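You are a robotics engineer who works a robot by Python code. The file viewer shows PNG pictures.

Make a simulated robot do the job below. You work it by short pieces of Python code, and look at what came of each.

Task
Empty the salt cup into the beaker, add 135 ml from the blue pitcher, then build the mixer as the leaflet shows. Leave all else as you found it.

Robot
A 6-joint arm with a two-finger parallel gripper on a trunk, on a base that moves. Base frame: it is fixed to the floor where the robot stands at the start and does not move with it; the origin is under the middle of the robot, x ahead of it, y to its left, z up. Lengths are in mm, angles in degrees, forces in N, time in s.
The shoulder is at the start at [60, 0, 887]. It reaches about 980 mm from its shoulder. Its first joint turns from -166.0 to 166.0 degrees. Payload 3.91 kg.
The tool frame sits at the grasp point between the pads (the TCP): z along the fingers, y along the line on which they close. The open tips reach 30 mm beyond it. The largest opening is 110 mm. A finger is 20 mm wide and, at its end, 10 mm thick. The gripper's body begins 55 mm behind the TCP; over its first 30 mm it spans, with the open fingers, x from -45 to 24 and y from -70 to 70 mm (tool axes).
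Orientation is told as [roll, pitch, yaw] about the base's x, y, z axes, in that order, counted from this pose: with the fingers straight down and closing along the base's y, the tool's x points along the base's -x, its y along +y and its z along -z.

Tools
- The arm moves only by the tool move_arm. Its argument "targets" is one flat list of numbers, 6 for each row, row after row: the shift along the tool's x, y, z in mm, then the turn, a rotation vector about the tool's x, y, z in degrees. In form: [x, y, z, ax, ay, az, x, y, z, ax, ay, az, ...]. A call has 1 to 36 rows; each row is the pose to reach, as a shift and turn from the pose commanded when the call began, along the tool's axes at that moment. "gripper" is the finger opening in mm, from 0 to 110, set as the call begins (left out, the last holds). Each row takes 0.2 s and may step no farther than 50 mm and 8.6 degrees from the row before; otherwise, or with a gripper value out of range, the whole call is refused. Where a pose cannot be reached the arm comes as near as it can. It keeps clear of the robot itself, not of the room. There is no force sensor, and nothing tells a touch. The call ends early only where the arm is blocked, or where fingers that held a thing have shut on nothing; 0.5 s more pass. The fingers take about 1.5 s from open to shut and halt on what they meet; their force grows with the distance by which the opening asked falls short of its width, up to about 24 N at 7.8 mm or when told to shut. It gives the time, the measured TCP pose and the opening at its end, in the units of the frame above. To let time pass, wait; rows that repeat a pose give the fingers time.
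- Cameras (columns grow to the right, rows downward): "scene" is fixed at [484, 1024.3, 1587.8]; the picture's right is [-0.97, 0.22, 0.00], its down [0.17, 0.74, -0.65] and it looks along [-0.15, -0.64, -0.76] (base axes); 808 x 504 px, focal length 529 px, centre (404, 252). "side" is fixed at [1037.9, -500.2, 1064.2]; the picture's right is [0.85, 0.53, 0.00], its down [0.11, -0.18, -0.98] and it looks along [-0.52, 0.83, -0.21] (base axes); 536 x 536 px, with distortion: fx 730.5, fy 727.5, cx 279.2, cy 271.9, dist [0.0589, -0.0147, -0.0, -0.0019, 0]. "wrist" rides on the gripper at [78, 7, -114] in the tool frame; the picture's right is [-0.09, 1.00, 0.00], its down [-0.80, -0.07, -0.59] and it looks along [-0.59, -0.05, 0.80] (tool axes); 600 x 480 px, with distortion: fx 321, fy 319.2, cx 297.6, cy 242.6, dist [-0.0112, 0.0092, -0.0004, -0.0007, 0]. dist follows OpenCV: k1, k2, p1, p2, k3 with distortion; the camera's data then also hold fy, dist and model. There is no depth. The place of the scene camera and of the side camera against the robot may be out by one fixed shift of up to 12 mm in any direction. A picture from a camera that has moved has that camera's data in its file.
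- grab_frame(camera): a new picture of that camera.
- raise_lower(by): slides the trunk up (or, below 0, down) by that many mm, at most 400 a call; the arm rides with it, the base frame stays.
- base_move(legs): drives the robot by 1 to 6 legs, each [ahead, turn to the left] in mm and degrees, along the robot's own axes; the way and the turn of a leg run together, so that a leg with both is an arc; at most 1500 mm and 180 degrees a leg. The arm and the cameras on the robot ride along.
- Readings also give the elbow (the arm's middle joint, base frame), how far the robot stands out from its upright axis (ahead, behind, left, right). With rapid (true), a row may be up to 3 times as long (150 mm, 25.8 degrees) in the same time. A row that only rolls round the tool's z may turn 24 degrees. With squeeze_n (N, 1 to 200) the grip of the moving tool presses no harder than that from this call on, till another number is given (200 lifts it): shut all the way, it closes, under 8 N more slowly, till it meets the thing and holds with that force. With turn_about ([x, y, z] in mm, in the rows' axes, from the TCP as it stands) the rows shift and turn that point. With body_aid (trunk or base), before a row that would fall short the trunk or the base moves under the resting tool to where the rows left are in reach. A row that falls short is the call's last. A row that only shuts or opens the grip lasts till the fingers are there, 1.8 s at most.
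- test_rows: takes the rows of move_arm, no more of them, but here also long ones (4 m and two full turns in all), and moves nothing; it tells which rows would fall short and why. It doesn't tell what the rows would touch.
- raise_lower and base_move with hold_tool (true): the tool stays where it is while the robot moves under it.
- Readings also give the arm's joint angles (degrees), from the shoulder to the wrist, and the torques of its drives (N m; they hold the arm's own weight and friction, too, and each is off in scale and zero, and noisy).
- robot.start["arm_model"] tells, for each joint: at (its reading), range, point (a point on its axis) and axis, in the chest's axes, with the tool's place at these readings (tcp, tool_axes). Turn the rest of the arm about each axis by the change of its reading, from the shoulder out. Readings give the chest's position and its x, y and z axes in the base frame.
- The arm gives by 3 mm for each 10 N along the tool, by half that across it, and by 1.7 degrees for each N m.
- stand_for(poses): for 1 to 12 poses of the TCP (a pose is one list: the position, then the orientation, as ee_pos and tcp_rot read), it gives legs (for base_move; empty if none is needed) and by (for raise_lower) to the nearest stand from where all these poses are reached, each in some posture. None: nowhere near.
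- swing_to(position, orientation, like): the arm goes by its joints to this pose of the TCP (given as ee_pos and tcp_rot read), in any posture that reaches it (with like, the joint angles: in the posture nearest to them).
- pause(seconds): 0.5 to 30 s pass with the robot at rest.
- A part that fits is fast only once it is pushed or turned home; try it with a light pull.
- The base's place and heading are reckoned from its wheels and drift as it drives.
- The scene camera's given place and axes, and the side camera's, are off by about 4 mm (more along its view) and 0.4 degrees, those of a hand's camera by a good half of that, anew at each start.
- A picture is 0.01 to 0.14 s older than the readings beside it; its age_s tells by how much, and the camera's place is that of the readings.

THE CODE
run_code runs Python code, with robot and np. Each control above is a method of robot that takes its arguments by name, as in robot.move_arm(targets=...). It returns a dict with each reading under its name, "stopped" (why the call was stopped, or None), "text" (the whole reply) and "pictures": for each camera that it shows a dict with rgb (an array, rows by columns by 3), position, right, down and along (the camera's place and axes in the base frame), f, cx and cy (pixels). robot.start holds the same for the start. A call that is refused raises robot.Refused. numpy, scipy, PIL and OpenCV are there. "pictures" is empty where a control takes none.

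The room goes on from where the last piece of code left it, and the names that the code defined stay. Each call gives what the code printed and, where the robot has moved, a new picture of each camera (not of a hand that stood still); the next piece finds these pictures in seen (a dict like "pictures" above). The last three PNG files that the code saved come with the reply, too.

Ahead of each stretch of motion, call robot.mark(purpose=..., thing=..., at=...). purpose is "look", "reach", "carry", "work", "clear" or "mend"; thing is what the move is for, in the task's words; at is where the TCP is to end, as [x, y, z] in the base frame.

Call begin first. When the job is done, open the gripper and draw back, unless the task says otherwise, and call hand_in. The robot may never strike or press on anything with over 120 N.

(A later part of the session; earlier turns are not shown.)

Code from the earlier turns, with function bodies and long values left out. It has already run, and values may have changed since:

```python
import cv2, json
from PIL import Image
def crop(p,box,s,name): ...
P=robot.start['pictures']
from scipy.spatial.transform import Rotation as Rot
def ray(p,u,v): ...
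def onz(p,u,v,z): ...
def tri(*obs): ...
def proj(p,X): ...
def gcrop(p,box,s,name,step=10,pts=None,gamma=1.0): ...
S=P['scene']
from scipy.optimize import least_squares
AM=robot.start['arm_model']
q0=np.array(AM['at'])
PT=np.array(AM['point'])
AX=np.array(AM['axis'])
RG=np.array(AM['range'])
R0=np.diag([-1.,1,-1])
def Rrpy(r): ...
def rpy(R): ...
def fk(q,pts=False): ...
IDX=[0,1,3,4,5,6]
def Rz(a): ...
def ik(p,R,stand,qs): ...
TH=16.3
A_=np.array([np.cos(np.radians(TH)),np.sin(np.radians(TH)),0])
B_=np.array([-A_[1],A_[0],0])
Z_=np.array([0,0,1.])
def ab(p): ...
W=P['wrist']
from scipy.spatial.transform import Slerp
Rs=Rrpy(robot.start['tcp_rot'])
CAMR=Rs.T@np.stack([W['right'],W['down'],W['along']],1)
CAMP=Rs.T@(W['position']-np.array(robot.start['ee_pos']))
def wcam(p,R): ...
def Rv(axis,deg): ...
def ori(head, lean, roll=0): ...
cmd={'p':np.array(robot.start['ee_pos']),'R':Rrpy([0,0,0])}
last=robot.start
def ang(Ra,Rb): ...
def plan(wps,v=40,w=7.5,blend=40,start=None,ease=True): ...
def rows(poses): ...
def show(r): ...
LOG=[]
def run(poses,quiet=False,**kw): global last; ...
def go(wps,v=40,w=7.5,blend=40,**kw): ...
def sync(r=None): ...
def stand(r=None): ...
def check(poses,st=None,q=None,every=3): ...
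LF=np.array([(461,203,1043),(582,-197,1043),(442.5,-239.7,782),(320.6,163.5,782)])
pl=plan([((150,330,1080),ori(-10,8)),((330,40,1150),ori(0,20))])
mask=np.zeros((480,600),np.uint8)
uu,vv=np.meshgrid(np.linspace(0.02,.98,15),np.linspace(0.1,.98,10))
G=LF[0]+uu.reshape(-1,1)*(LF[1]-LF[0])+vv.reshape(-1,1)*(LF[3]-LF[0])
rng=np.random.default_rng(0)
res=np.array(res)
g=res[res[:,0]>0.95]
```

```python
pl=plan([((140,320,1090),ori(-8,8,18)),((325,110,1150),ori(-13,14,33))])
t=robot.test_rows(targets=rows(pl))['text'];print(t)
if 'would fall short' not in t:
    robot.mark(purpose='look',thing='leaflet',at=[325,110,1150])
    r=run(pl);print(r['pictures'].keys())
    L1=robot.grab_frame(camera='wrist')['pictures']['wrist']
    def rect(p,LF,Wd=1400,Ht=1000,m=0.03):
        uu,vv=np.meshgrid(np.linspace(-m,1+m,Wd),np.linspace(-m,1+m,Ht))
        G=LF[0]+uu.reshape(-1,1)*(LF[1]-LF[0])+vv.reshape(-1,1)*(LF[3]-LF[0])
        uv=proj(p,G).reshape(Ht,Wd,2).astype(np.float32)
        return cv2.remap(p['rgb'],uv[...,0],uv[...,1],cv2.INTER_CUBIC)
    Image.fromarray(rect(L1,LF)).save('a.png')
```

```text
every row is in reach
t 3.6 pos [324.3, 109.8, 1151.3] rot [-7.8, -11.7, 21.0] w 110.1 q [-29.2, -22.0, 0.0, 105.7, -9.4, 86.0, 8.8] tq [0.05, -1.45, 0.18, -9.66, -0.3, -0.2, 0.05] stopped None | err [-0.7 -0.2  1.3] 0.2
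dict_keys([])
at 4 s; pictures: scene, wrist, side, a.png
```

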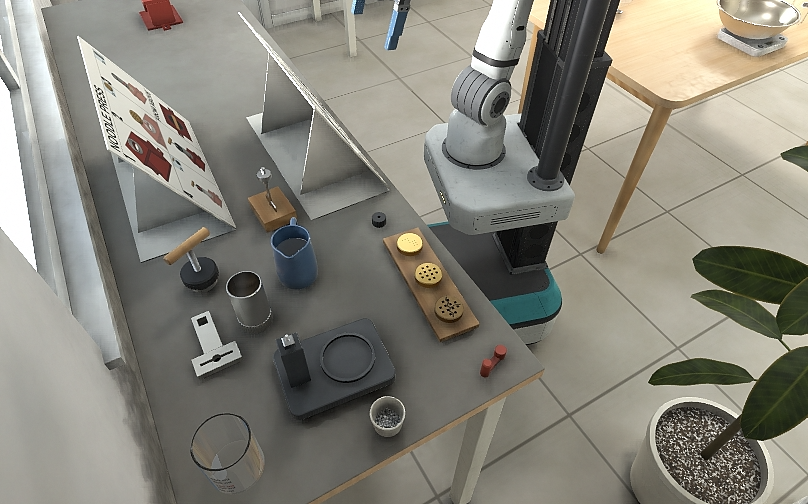

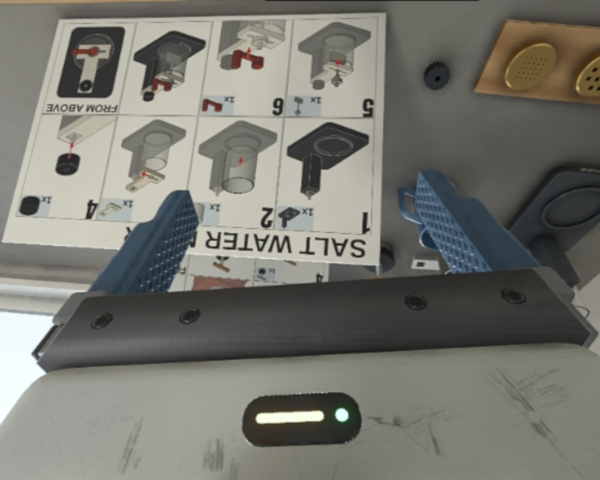

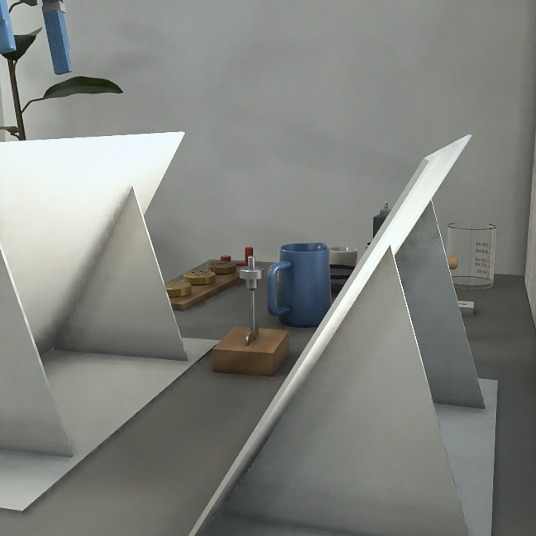

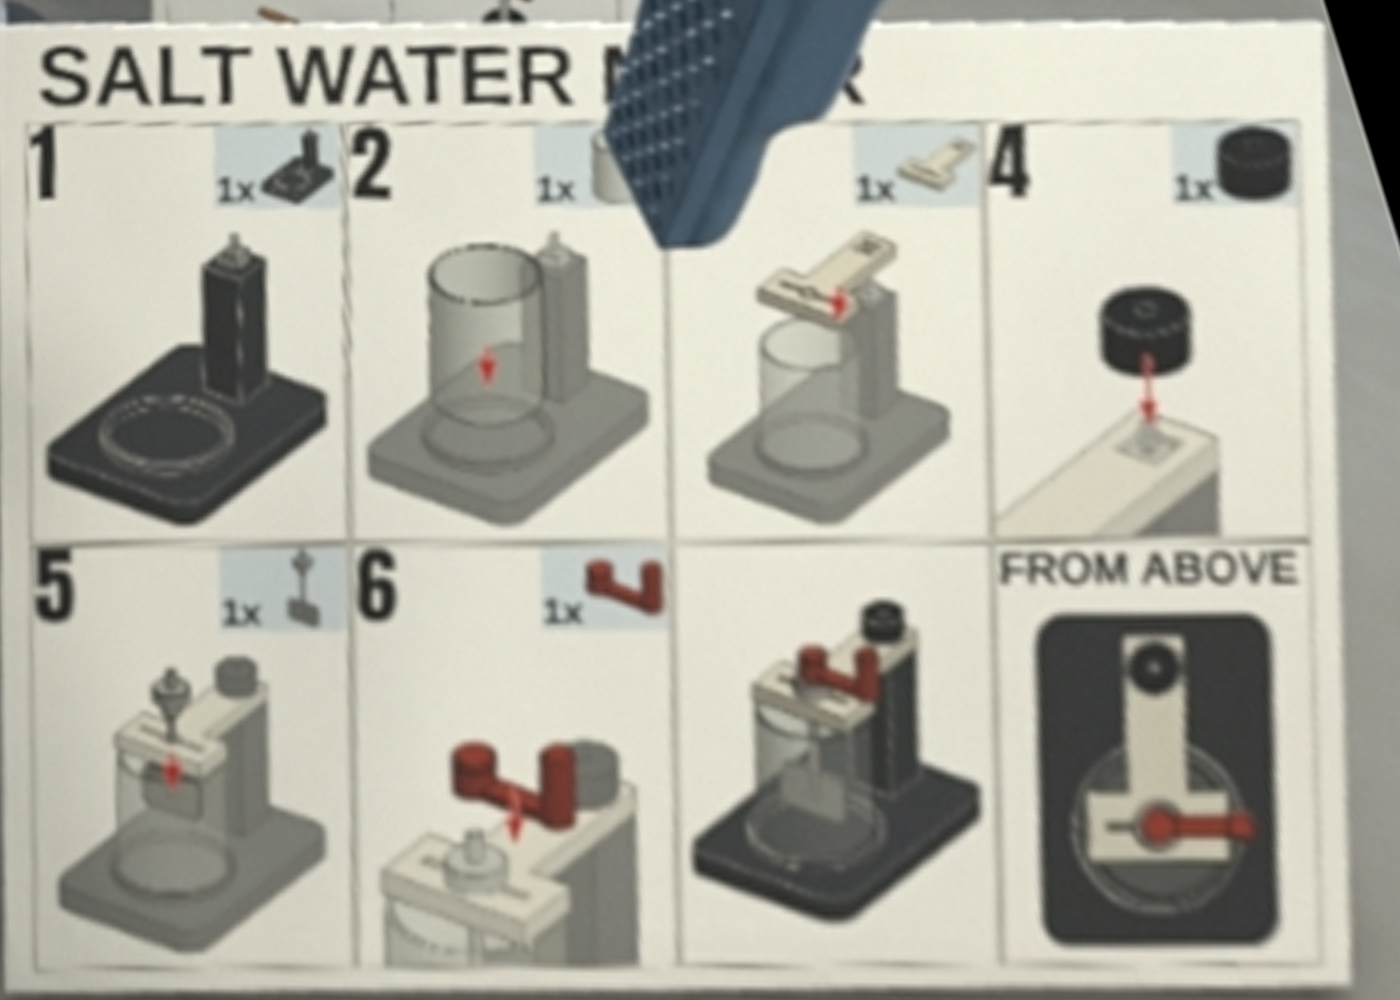

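```python
def avg(cam,n=6):
    fs=[robot.grab_frame(camera=cam)['pictures'][cam] for _ in range(n)]
    p=dict(fs[-1]);p['rgb']=np.mean([f['rgb'] for f in fs],0).round().astype(np.uint8);p['sd']=float(np.std([f['rgb'].astype(float) for f in fs],0).mean());return p
S0=avg('scene');D0=avg('side');L1=avg('wrist');print(S0['sd'],D0['sd'],L1['sd'])
gcrop(S0,(180,400,280,504),10,'a.png')
gcrop(S0,(355,385,420,450),14,'b.png')
gcrop(S0,(255,205,335,300),11,'c.png')
```

```text
0.7054267512555 0.6630571873320026 4.557790051328346
at 4 s; pictures: a.png, b.png, c.png
```

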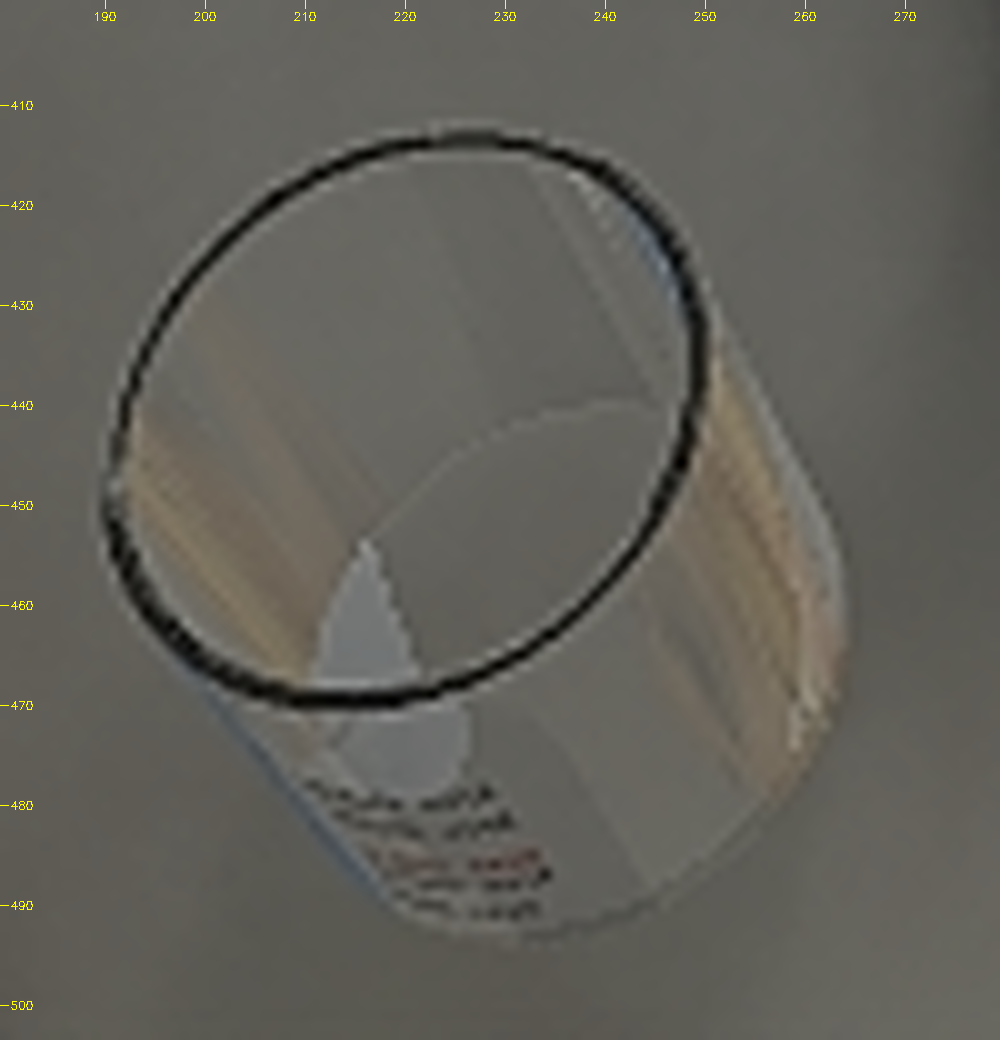

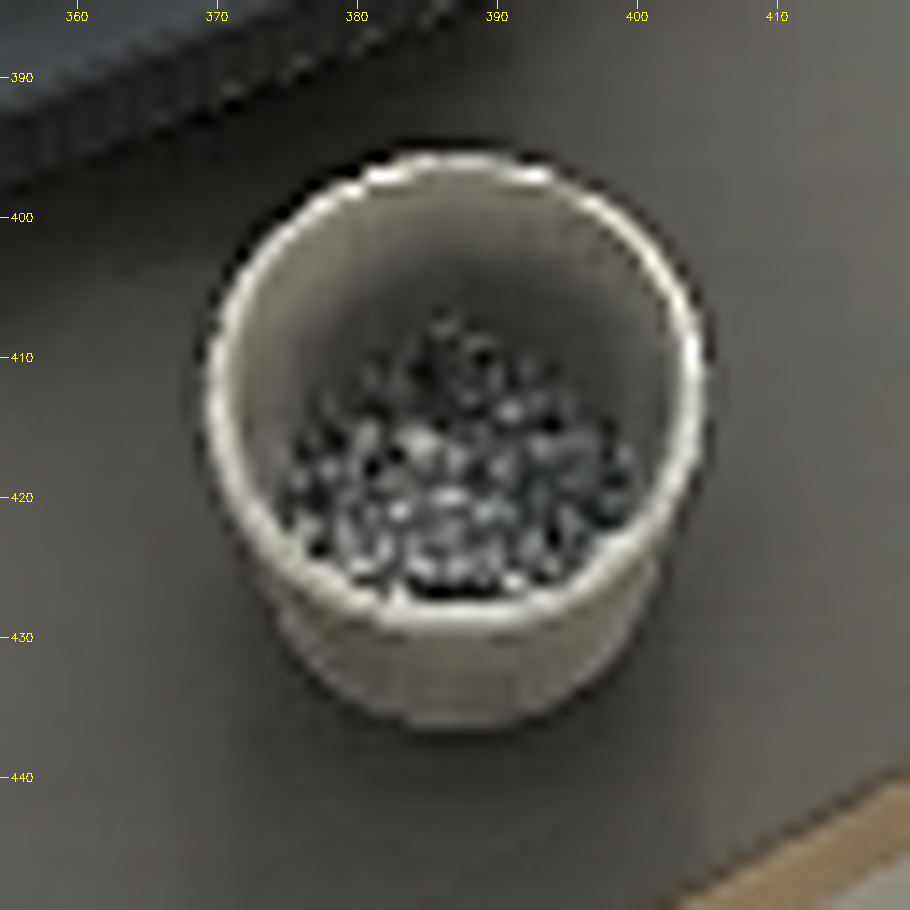

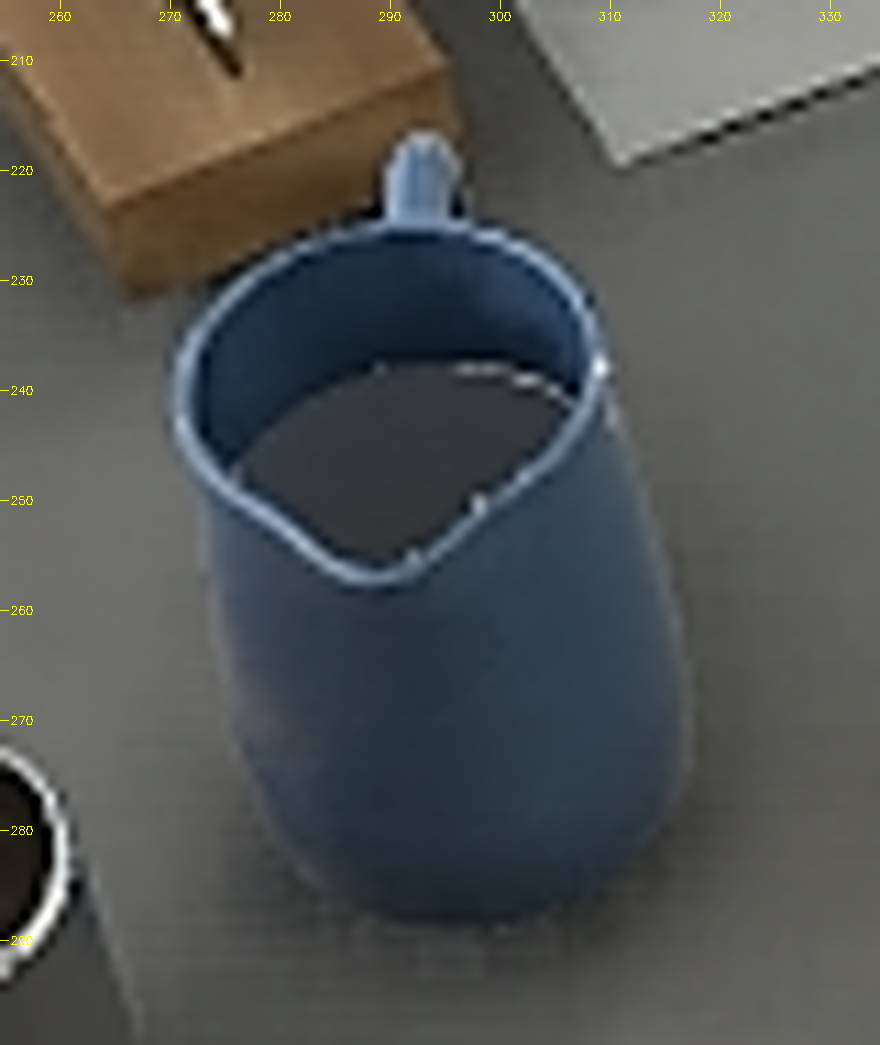

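```python
def px(box,s,pts): return [(box[0]+x/s-.5,box[1]+y/s-.5) for x,y in pts]
def circ(c,r,n=180,R=np.eye(3)):
    t=np.linspace(0,2*np.pi,n);return np.array(c)+r*np.stack([np.cos(t),np.sin(t),0*t],1)@R.T
def curve_d(uv,pts):
    pts=np.array(pts,float);a=uv[:-1];d=uv[1:]-a
    t=np.clip(((pts[:,None]-a)*d).sum(2)/((d*d).sum(1)+1e-12),0,1)
    e=pts[:,None]-a-t[...,None]*d;dist=np.linalg.norm(e,axis=2);k=dist.argmin(1);i=np.arange(len(pts))
    return dist[i,k]*np.sign(d[k,0]*e[i,k,1]-d[k,1]*e[i,k,0])
def fitcirc(obs,x0,fix={}):
    free=[i for i in range(4) if i not in fix]
    def full(y):
        x=np.array(x0,float);x[free]=y
        for k,v in fix.items():x[k]=v
        return x
    f=lambda y:np.concatenate([curve_d(proj(p,circ(full(y)[:3],full(y)[3])),pts) for p,pts in obs])
    s=least_squares(f,np.array(x0,float)[free]);return full(s.x),round(float(np.sqrt(np.mean(s.fun**2))),2)
bS=px((180,400),10,[(470,138),(300,187),(180,297),(125,415),(115,530),(180,650),(350,700),(550,635),(660,515),(700,360),(680,260),(600,172)])
bD=px((400,200),8,[(382,206),(430,187),(440,222),(520,232),(600,236),(700,232),(767,216),(725,196)])
print('beaker rim',fitcirc([(S0,bS),(D0,bD)],[661,709,890,43]))
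bSb=px((180,400),10,[(610,402),(500,435),(420,487),(365,540),(318,650)])
bDb=px((400,200),8,[(430,613),(520,611),(620,616),(700,630),(600,681),(480,676),(700,674)])
print('beaker floor',fitcirc([(S0,bSb),(D0,bDb)],[661,709,785,40]))
print('beaker foot',fitcirc([(S0,px((180,400),10,[(530,941),(640,912),(740,835),(820,730),(848,620),(430,925)])),(D0,px((400,200),8,[(600,712),(500,708),(700,704),(744,680)]))],[661,709,780,43]))
cS=px((355,385),14,[(455,161),(350,189),(250,280),(218,400),(250,510),(340,590),(450,613),(570,587),(660,500),(692,370),(660,260),(580,195)])
cD=px((160,190),5,[(988,296),(920,285),(920,307),(860,289),(860,303),(970,289),(970,304)])
print('cup rim',fitcirc([(S0,cS),(D0,cD)],[434,696,840,27]))
print('cup foot',fitcirc([(S0,px((355,385),14,[(455,730),(370,710),(300,645),(560,700),(630,625)]))],[434,696,780,22],{2:780}))
pS=px((255,205),11,[(420,226),(330,237),(240,285),(190,350),(183,420),(500,238),(570,285),(598,360)])
pD=px((160,190),5,[(601,291),(640,274),(700,267),(640,304),(720,310),(800,305),(842,292)])
print('pitcher rim',fitcirc([(S0,pS),(D0,pD)],[540,360,890,35]))
print('pitcher foot',fitcirc([(S0,px((255,205),11,[(460,925),(380,913),(310,865),(560,905),(650,840)])),(D0,px((160,190),5,[(720,688),(650,680),(600,660),(780,683)]))],[540,360,780,40]))
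print('spout',tri((S0,*px((255,205),11,[(370,579)])[0]),(D0,*px((160,190),5,[(805,265)])[0])))
print('handle',tri((S0,*px((255,205),11,[(425,165)])[0]),(D0,*px((160,190),5,[(570,392)])[0])))
print('water',[fitcirc([(S0,px((255,205),11,[(440,361),(350,376),(280,415),(232,462),(520,368),(578,397)]))],[540,360,850,35],{2:z}) for z in (840,850,860)])
gcrop(D0,(0,0,120,120),8,'a.png',pts=proj(D0,[cmd['p']+cmd['R']@np.array([x,y,30]) for x in(-10,10) for y in(-65,-55,55,65)]))
gcrop(S0,(330,0,440,70),10,'b.png',pts=proj(S0,[cmd['p']+cmd['R']@np.array([x,y,30]) for x in(-10,10) for y in(-65,-55,55,65)]))
gcrop(L1,(350,0,600,300),4,'c.png',20,pts=proj(L1,[(320.6,163.5,782),(362.5,258.5,800),(461,203,1043),(476,574,805)]),gamma=.7)
```

```text
beaker rim (array([664.1, 703.5, 880.9,  38.6]), 0.24)
beaker floor (array([665.8, 702.2, 787. ,  36.4]), 0.26)
beaker foot (array([665.4, 702.2, 781.5,  39.5]), 0.31)
cup rim (array([433. , 687.8, 821.2,  25.7]), 0.18)
cup foot (array([433.6, 688.4, 780. ,  21.2]), 0.03)
pitcher rim (array([540.5, 358. , 885. ,  33.4]), 0.19)
pitcher foot (array([540.9, 357.4, 780.8,  35.1]), 0.08)
spout (array([545.5, 400.1, 885. ]), [2.3833015610407964, 2.38330156104105])
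handle (array([531.9, 293. , 866.2]), [0.12661237353473465, 0.12661237353462002])
water [(array([542. , 350. , 840. ,  36.1]), 0.08), (array([541.2, 359.1, 850. ,  35.7]), 0.08), (array([540.4, 368.1, 860. ,  35.2]), 0.08)]
at 4 s; pictures: a.png, b.png, c.png
```

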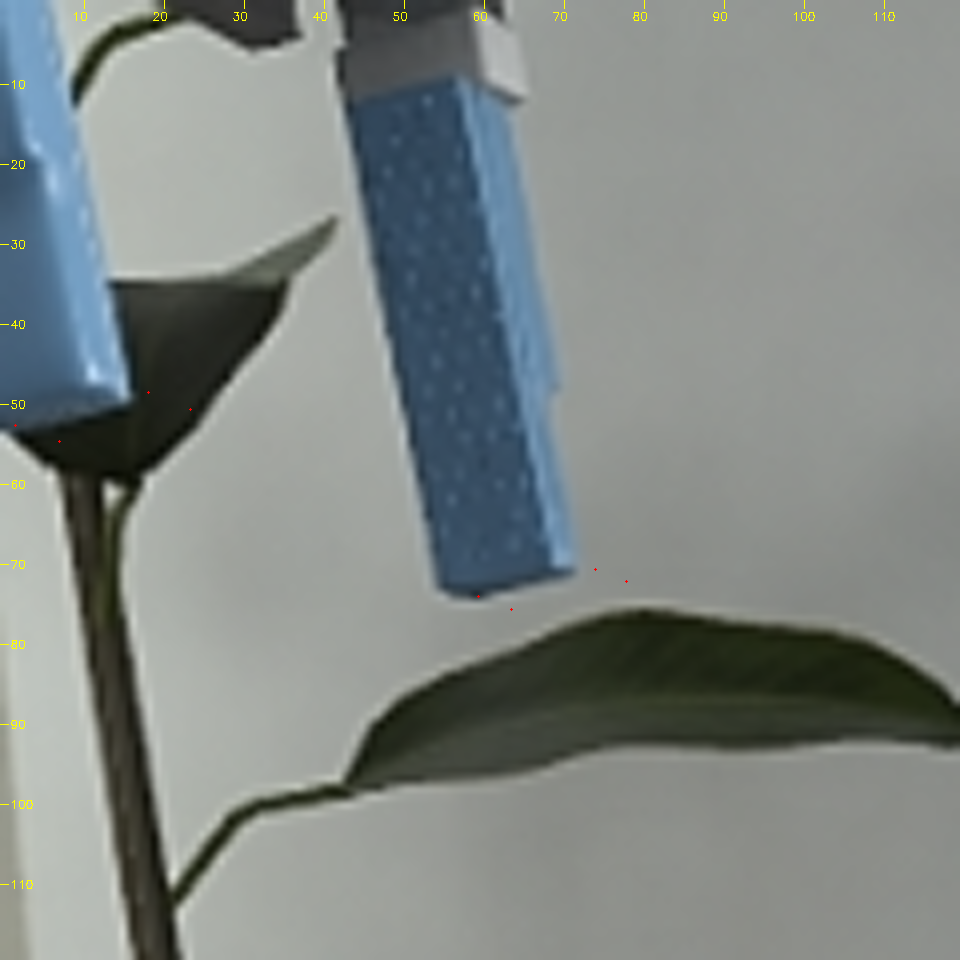

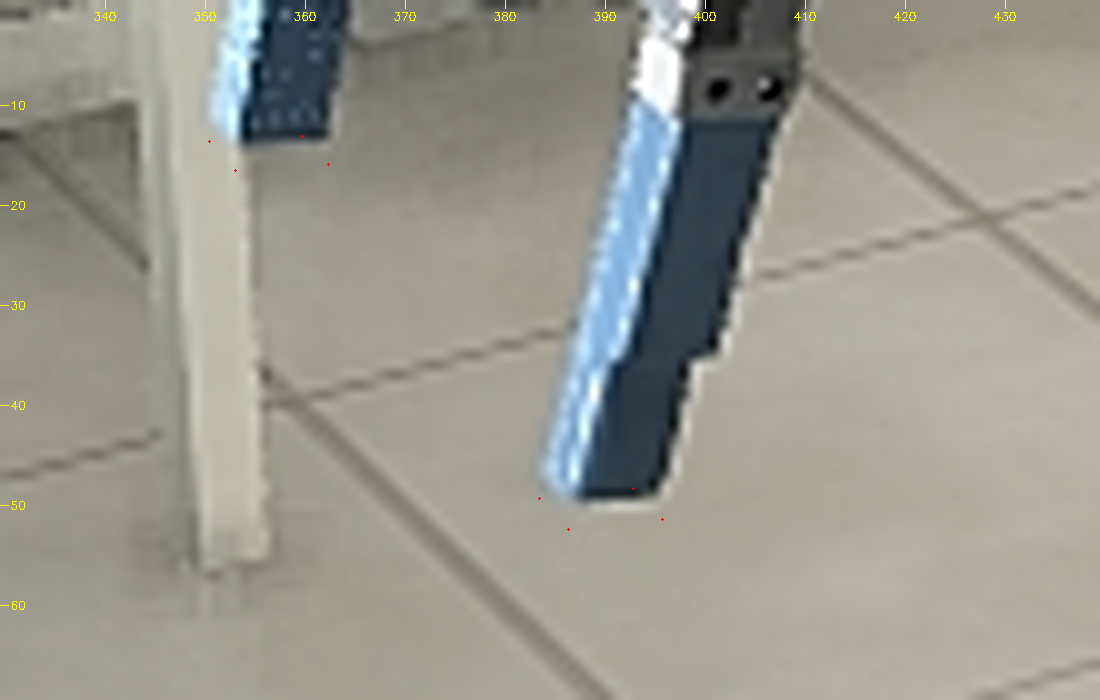

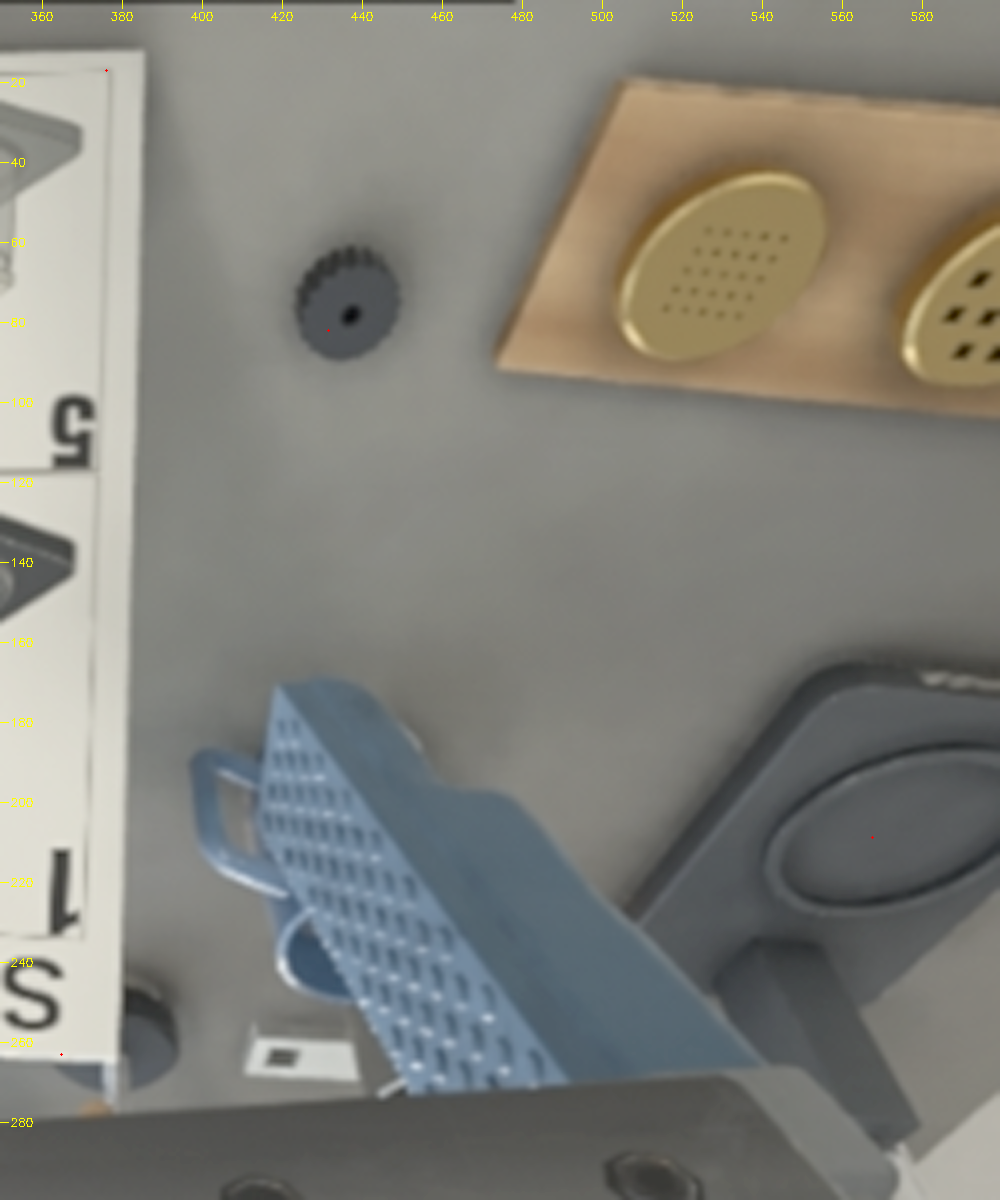

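```python
gcrop(S0,(60,220,300,504),4,'a.png',20)
gcrop(S0,(420,340,808,504),3,'b.png',20)
Rst=Rrpy([0,0,0]);pst=np.array(robot.start['ee_pos'])
gcrop(S,(570,30,720,220),6,'c.png',20,pts=proj(S,[pst+Rst@np.array([x,y,z]) for x in(-45,24) for y in(-70,70) for z in np.arange(-130,-54,5)]+[pst+Rst@CAMP,pst+[0,0,205]]))
for u,v in [(176,503),(146,400),(119,310),(88,205),(55,90)]: print('wall',ab(onz(S0,u,v,780)))
print('wall side',ab(onz(D0,523.5,275,780)),ab(onz(D0,533,328,780)))
for z in(900,950,1000,1050):print('sill',ab(onz(S0,125,357,z)),ab(onz(S0,106,362,z)),ab(onz(S0,40,0,z)))
for z in (200,300,400):print('pot',fitcirc([(S0,[(647,440),(695,398),(773,490),(660,408),(740,420),(660,485)])],[-300,780,z,180],{2:z}))
print(onz(S0,632,475,0),onz(S0,640,503,0))
```

```text
wall [928.5 495.  780. ]
wall [932.8 313.1 780. ]
wall [939.  107.9 780. ]
wall [ 947.8 -213.1  780. ]
wall [ 959.7 -734.1  780. ]
wall side [928.  587.6 780. ] [926.4 240.3 780. ]
sill [918.7 308.6 900. ] [944.3 303.6 900. ] [  913.9 -1026.8   900. ]
sill [906.6 347.8 950. ] [930.4 343.2 950. ] [ 902.1 -890.5  950. ]
sill [ 894.5  386.9 1000. ] [ 916.4  382.7 1000. ] [ 890.3 -754.3 1000. ]
sill [ 882.3  426.1 1050. ] [ 902.4  422.2 1050. ] [ 878.6 -618.1 1050. ]
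pot (array([-395.9,  719.5,  200. ,  157. ]), 1.54)
pot (array([-332.5,  741.5,  300. ,  145.7]), 1.54)
pot (array([-269.1,  763.5,  400. ,  134.4]), 1.54)
[-275.9  674.6    0. ] [-259.9  749.1    0. ]
at 4 s; pictures: a.png, b.png, c.png
```

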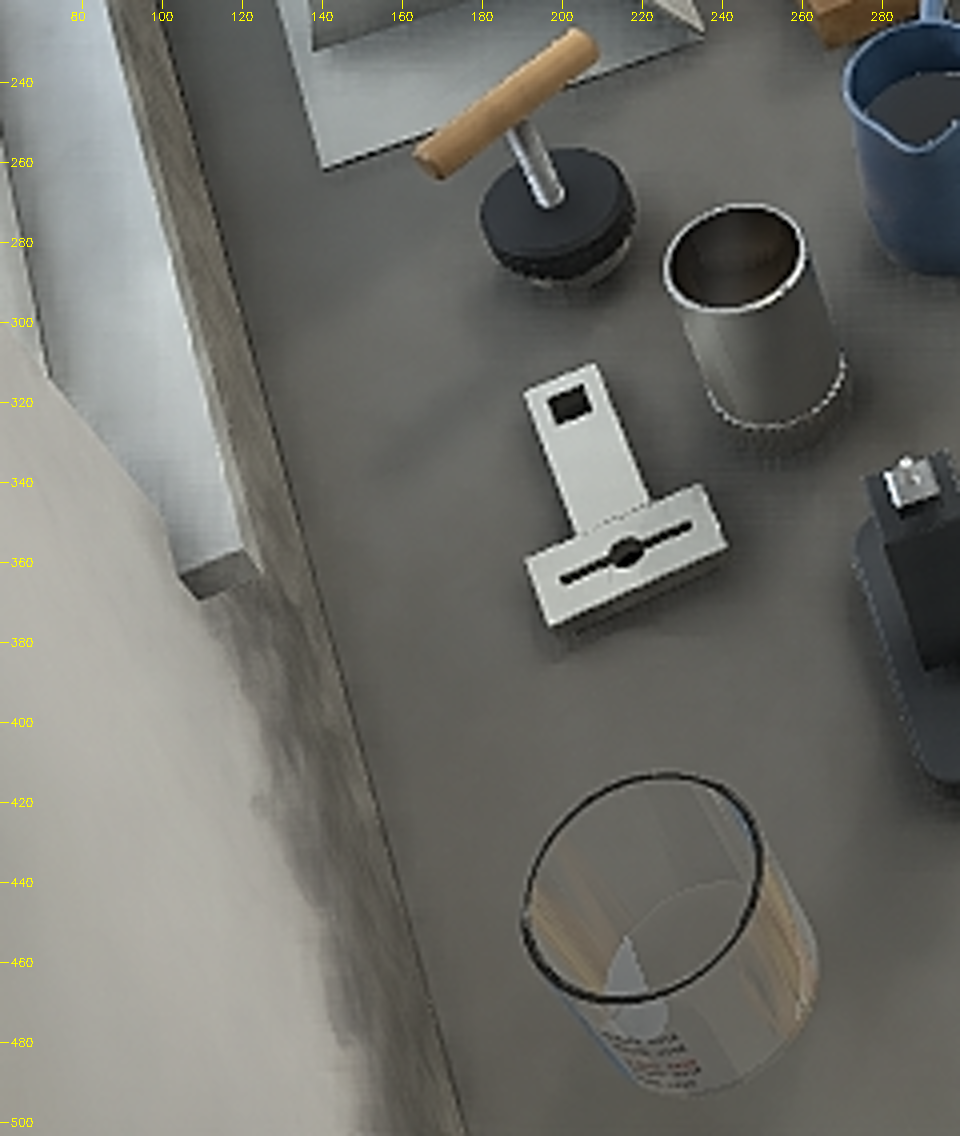

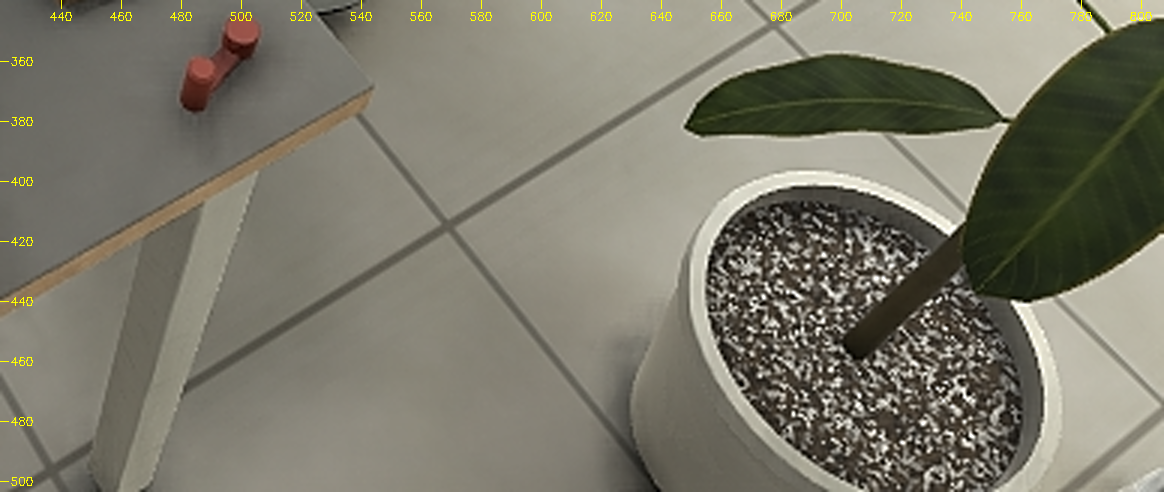

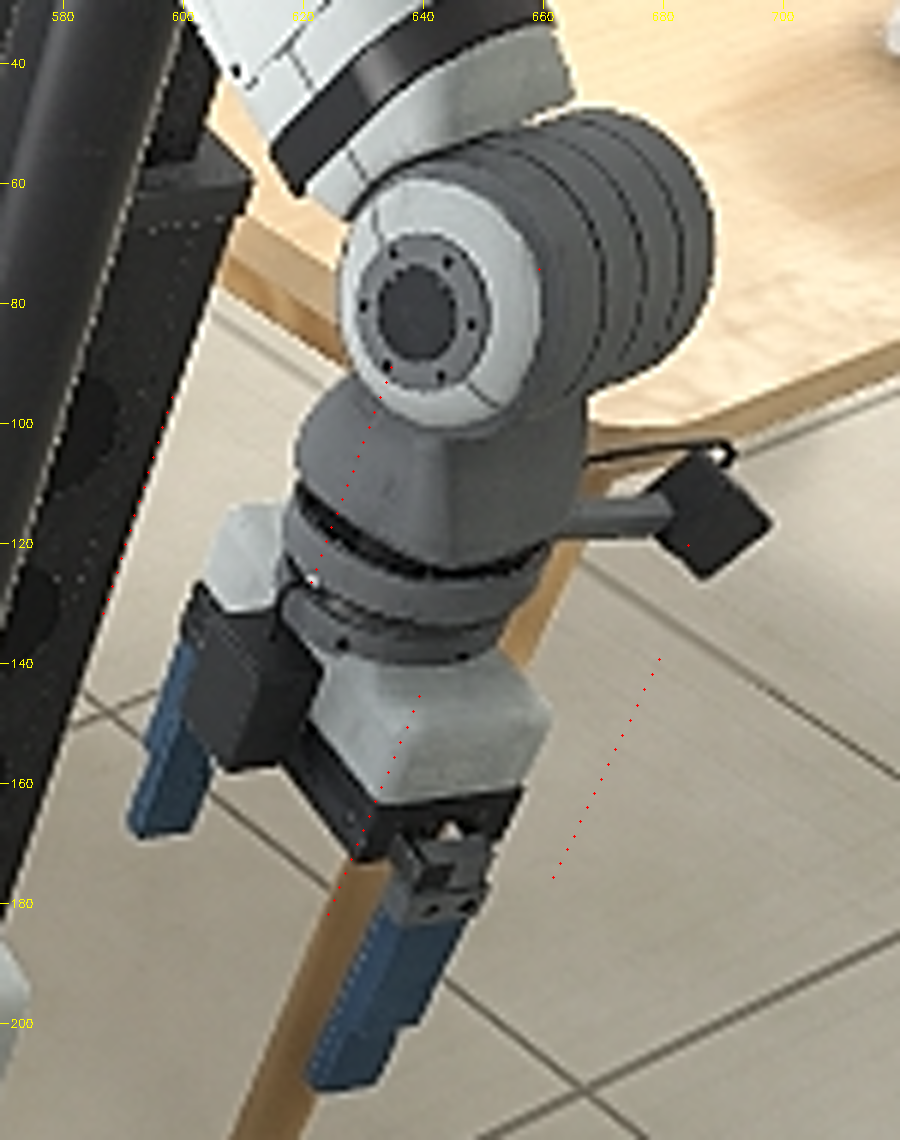

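```python
def T(a,b,z): return a*A_+b*B_+z*Z_
BK=np.array([665,703,881.]);CUP=np.array([433.3,688,821.]);PIT=np.array([540.7,357.7,885.])
c=T(100,305,0);ST=(c[0],c[1],TH,887.6)
seed=np.array([0,10,0,90,0,70,100.])
def one(n,p,R,seed=seed,st=ST):
    q,e=ik(p,R,st,seed);print(n,q,round(e,1),'wrist',ab(np.array(p)-205*R[:,2]))
one('hold',T(555,420,980),ori(81,50,180))
one('cup',CUP,ori(81,50,180))
for l in(20,0,-30,-55,-75): one('salt %d'%l,BK+[0,0,50],ori(118,l,180))
one('pit',PIT-[0,8,36],ori(82.5,20,180))
for t in(0,30,45,65,75):
    R=ori(115,20-t,180);sp=ori(0,20,180).T@np.array([51.5,0,36]);one('pour %d'%t,BK+[0,0,22]-R@sp,R)
s0=np.array([0,10,0,90,0,70,0.])
one('beaker',BK-[0,0,20],ori(16,20),s0);one('ring',[476,574,885],ori(16,20),s0)
one('bracket',[700,490,812],ori(-74,0),s0);one('post',[560,585,950],ori(8,0),s0)
one('knob',[362,258,815],ori(0,0),s0);one('paddle',[576,176,910],ori(16,0),s0);one('crank',[223,616,815],ori(30,0),s0)
HOLD=(T(555,420,980),ori(81,50,180))
pl=plan([HOLD])
check(pl)
print(robot.test_rows(targets=rows(pl))['text'])
# arm under the base's way
legs=[[0,100.3],[240,0],[110,-84.2]]
x,y,h=2,-2.2,0.2;q=check(pl[-1:],q=[-50,10,0,90,0,70,150])
for d,tu in legs:
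    for k in range(40):
        h+=tu/80;x+=d/40*np.cos(np.radians(h));y+=d/40*np.sin(np.radians(h));h+=tu/80
        if k%10==9: q,e=ik(*HOLD,(x,y,h,887.6),q);print(ab(np.array([x,y,h])),q,round(e))
```

```text
hold [  4.7  -5.1   0.  129.5  62.2  54.2  72.3] 0.0 wrist [ 487.9  278.  1111.8]
cup [-13.5  19.8   0.  129.4  98.   37.1  41.4] 0.0 wrist [541.9 396.8 952.8]
salt 20 [-9.4 49.1  0.  46.3 20.  85.7 86. ] 0.0 wrist [ 849.8  419.4 1123.6]
salt 0 [-15.2  49.4   0.   43.9  -0.   86.7  93.5] 0.0 wrist [ 835.6  488.1 1136. ]
salt -30 [-23.4  52.8   0.   41.5 -29.3  92.  102.3] 0.0 wrist [ 814.8  588.5 1108.5]
salt -55 [-28.4  57.7   0.   41.4 -52.4  98.2 107.2] 0.0 wrist [ 801.5  652.5 1048.6]
salt -75 [-30.7  62.1   0.   42.6 -70.1 103.8 109.6] 0.0 wrist [795.4 682.  984.1]
pit [ 23.4  18.4   0.  112.4  25.8  51.9  73.9] 0.0 wrist [ 588.8  119.7 1041.6]
pour 0 [-5.2 49.7  0.  55.2 20.5 77.3 81.6] 0.0 wrist [ 854.   367.9 1059.6]
pour 30 [-13.   48.8   0.   50.5 -10.1  81.5  95.8] 0.0 wrist [ 839.7  461.4 1099.5]
pour 45 [-17.2  50.2   0.   48.  -24.8  86.2 101.1] 0.0 wrist [ 831.8  512.6 1099.8]
pour 65 [-22.4  53.5   0.   44.7 -43.5  93.7 105.5] 0.0 wrist [ 821.9  577.6 1079.4]
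pour 75 [-24.6  55.7   0.   43.3 -52.6  97.6 106.6] 0.0 wrist [ 817.5  606.5 1061. ]
beaker [-16.9  39.    0.   75.9  -8.   46.2  21.8] 0.0 wrist [ 765.5  488.5 1053.6]
ring [-16.2   7.7   0.  120.9 -10.4  32.6  24.4] 0.0 wrist [ 547.9  417.7 1077.6]
bracket [ 2.7 43.6  0.  73.4 -0.  63.  87.6] 0.0 wrist [ 809.4  273.8 1017. ]
post [-10.4  22.7   0.   86.7  -0.   70.6  18.7] 0.0 wrist [ 701.7  404.3 1155. ]
knob [ 31.5   1.1   0.  140.6  -0.   38.3 -15.2] 0.0 wrist [ 419.9  146.  1020. ]
paddle [ 34.   21.9   0.   94.3  -0.   63.8 -33.7] 0.0 wrist [ 602.2    7.3 1115. ]
crank [-44.6   2.9   0.  138.5  -0.   38.7  30.9] 0.0 wrist [ 386.9  528.7 1020. ]
0 [ 327.5  122.5 1145.3] [-30.3 -20.6   0.  105.6  -8.1  85.8  13.4]  dq 5
3 [ 342.5  197.3 1116.9] [-34.2 -11.8   0.  102.4   1.3  84.1  36. ]  dq 7
6 [ 357.4  272.1 1088.6] [-36.6  -4.2   0.  100.2  11.9  78.2  55.4]  dq 6
9 [ 372.4  346.9 1060.3] [-39.1   2.3   0.   99.3  22.5  68.7  72.3]  dq 5
12 [ 387.4  421.7 1031.9] [-42.2   8.3   0.   99.3  33.1  56.   86.9]  dq 5
15 [ 402.3  496.5 1003.6] [-46.4  14.6   0.   98.8  44.5  41.1  99.2]  dq 5
18 [414.8 558.9 980. ] [-50.8  20.6   0.   96.9  55.5  27.9 107.4]  dq 3
every row is in reach
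0 [414.8 558.9 980. ] [-50.8  20.6   0.   96.9  55.5  27.9 107.4]  dq 55
[ 1.3 -2.7 25.3] [-23.4  18.5   0.  100.   57.9  28.9 103.5] 0
[ 1.3 -2.7 50.3] [  4.6  17.9   0.  100.8  59.3  30.9 100.3] 0
[ 1.3 -2.7 75.4] [32.4 19.   0.  99.2 59.2 33.3 98.8] 0
[  1.3  -2.7 100.5] [59.5 21.5  0.  95.4 58.1 35.5 99. ] 0
[  7.4  57.  100.5] [ 65.4  17.8   0.  100.9  60.9  39.1  92.1] 0
[ 13.4 116.7 100.5] [ 72.   15.    0.  105.   62.   43.5  86.3] 0
[ 19.5 176.4 100.5] [ 79.   13.    0.  107.8  61.9  48.5  81.4] 0
[ 25.6 236.1 100.5] [ 86.5  12.    0.  109.1  60.8  53.9  77. ] 0
[ 33.2 262.3  79.4] [ 68.2   8.5   0.  113.9  60.8  55.4  74.3] 0
[ 49.8 284.1  58.4] [ 48.8   4.1   0.  119.3  61.   56.1  72.4] 0
[ 73.1 298.4  37.3] [ 27.7  -0.6   0.  124.7  61.5  55.7  71.7] 0
[100.  303.4  16.3] [  4.4  -5.1   0.  129.5  62.3  54.   72.5] 0
at 4 s; pictures: scene, wrist, side
```

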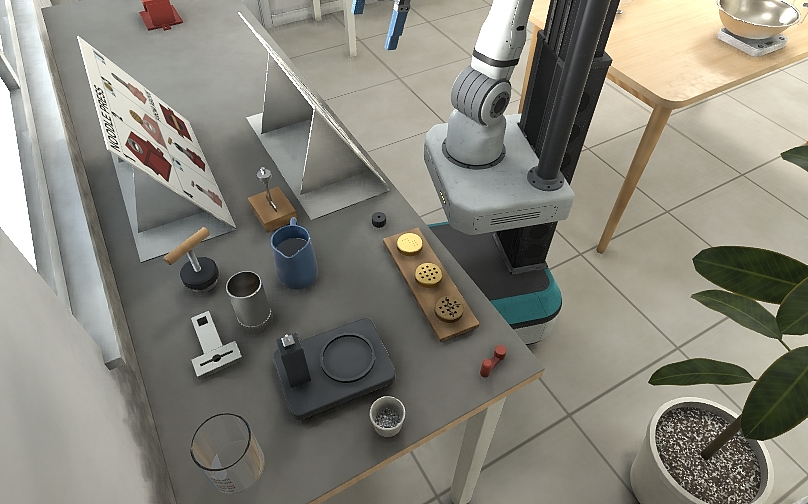

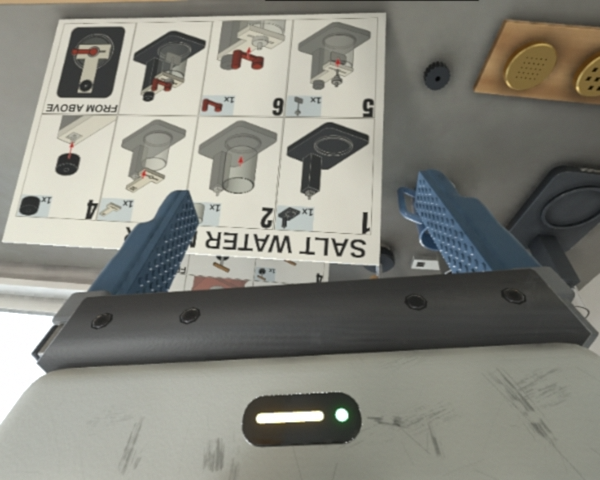

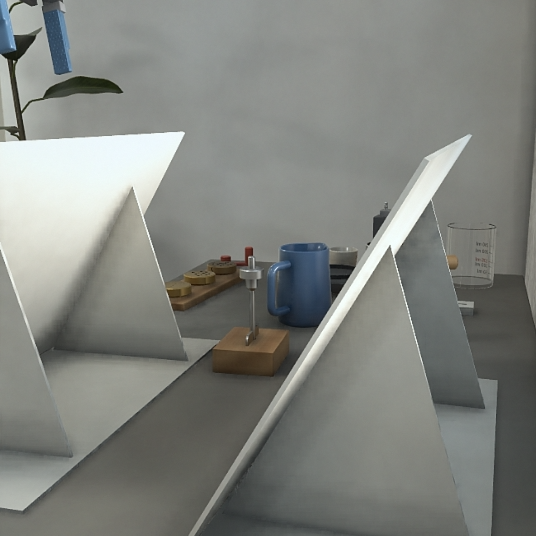

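```python
robot.mark(purpose='reach',thing='salt cup',at=[431,674,822])
r=run(pl,gripper=80)
if not r['stopped']:
    H0={c:avg(c,4) for c in('scene','side','wrist')};H0['r']=r
    r=robot.base_move(legs=[[0,101.5],[240,0],[108,-85.4]],hold_tool=True);last=r;print(r['text'])
    H1={c:avg(c,4) for c in('scene','side','wrist')};H1['r']=r
```

```text
t 7.8 pos [414.0, 558.1, 979.2] rot [-0.1, 49.7, -99.1] w 79.8 q [-50.8, 20.4, 0.0, 96.9, 54.8, 28.1, 108.0] tq [0.27, -13.93, 0.07, -9.56, 0.61, -0.25, -0.03] stopped None | err [-0.8 -0.8 -0.8] 0.31
time_s: 39.6
ee_pos: [400.4, 557.6, 980.2]
tcp_rot: [0.1, 50.0, -98.5]
width: 79.8
joint angles: [-2.7, -5.5, 0.0, 129.8, 63.7, 49.9, 75.0]
joint torques: [0.02, -6.34, -0.04, -9.47, 0.89, 0.18, 0.03]
elbow: [69.1, 303.5, 1288.2]
trunk travel left (down, up): [-312.0, 298.0]
robot x, y, heading: [7.6, 287.7, 15.5]
stands out: [507.0, 260.0, 284.0, 263.0]
chest position: [9.3, 288.0, 886.8]
chest axes: [[0.9657, 0.2598, -0.0001], [-0.2598, 0.9657, -0.0001], [0.0001, 0.0001, 1.0]]
at 40 s; pictures: scene, wrist, side
```

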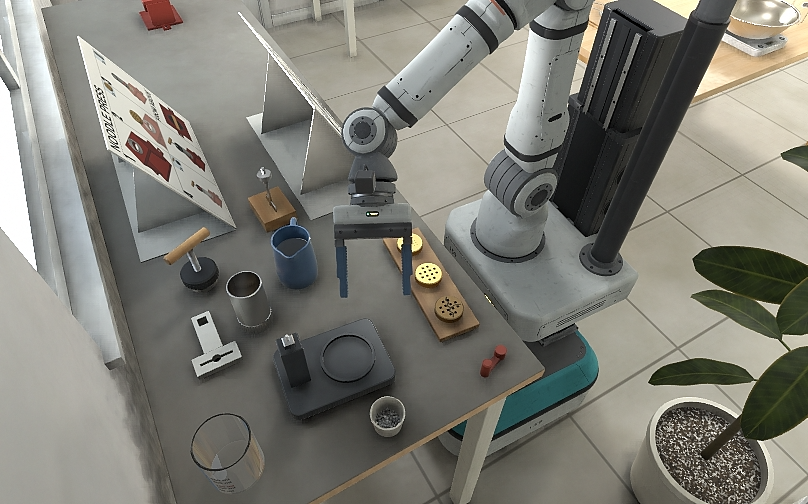

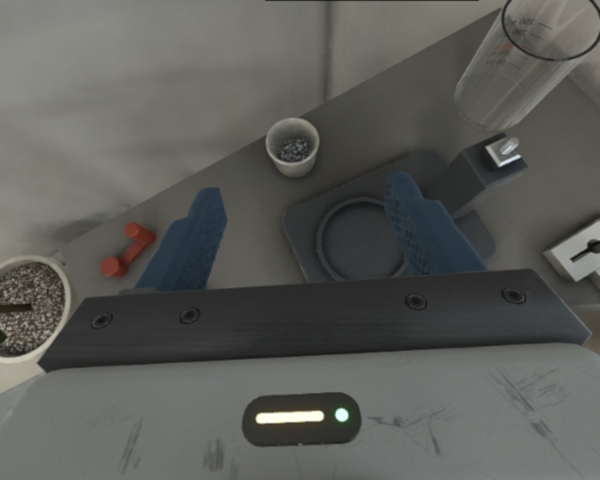

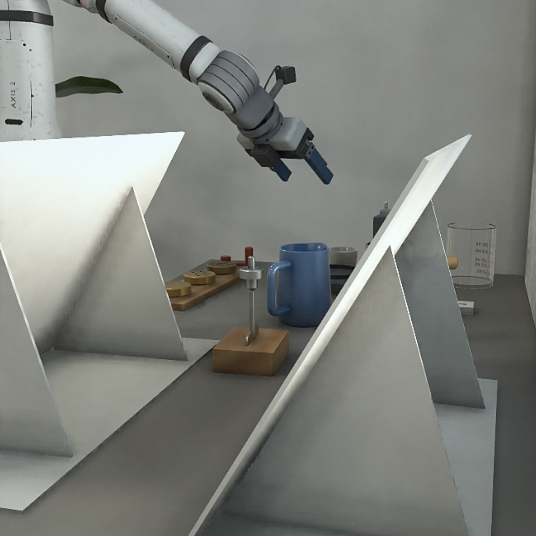

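```python
sync()
def tips(r,w=None,z=30):
    w=r['width'] if w is None else w
    return np.array([np.array(r['ee_pos'])+Rrpy(r['tcp_rot'])@np.array([x,y,z]) for x in(-10,10) for y in(-w/2-10,-w/2,w/2,w/2+10)])
def gcrop(p,box,s,name,step=10,pts=None,gamma=1.0,lines=None,ret=False):
    im=p['rgb'] if isinstance(p,dict) else p
    x0,y0,x1,y1=box
    c=cv2.resize(im[y0:y1,x0:x1],None,fx=s,fy=s,interpolation=cv2.INTER_CUBIC)
    if gamma!=1: c=(255*(c/255.)**gamma).astype(np.uint8)
    c=np.ascontiguousarray(c)
    for x in range((x0//step+1)*step,x1,step):
        X=int((x-x0+.5)*s);cv2.line(c,(X,0),(X,8),(255,255,0),1);cv2.putText(c,str(x),(X-12,20),0,0.38,(255,255,0),1)
    for y in range((y0//step+1)*step,y1,step):
        Y=int((y-y0+.5)*s);cv2.line(c,(0,Y),(8,Y),(255,255,0),1);cv2.putText(c,str(y),(10,Y+4),0,0.38,(255,255,0),1)
    if pts is not None:
        for u,v in pts: cv2.circle(c,(int(round((u-x0+.5)*s)),int(round((v-y0+.5)*s))),2,(255,0,0),-1)
    for L in (lines or []):
        cv2.polylines(c,[((np.array(L)-[x0,y0]+.5)*s*16).astype(np.int32)],False,(0,255,0),1,cv2.LINE_AA,4)
    if ret: return c
    Image.fromarray(c).save(name)
r=H1['r']
gcrop(H1['scene'],(325,195,425,305),10,'a.png',pts=proj(H1['scene'],tips(r)),gamma=.7)
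gcrop(H1['side'],(250,120,350,200),10,'b.png',pts=proj(H1['side'],tips(r)),gamma=.7)
gcrop(H1['wrist'],(160,100,460,300),4,'c.png',20,pts=proj(H1['wrist'],tips(r)),gamma=.7)
print(H1['wrist']['position'],wcam(cmd['p'],cmd['R'])['position'])
```

```text
[ 401.6  521.7 1111.4] [ 401.9  521.3 1113.5]
at 40 s; pictures: a.png, b.png, c.png
```

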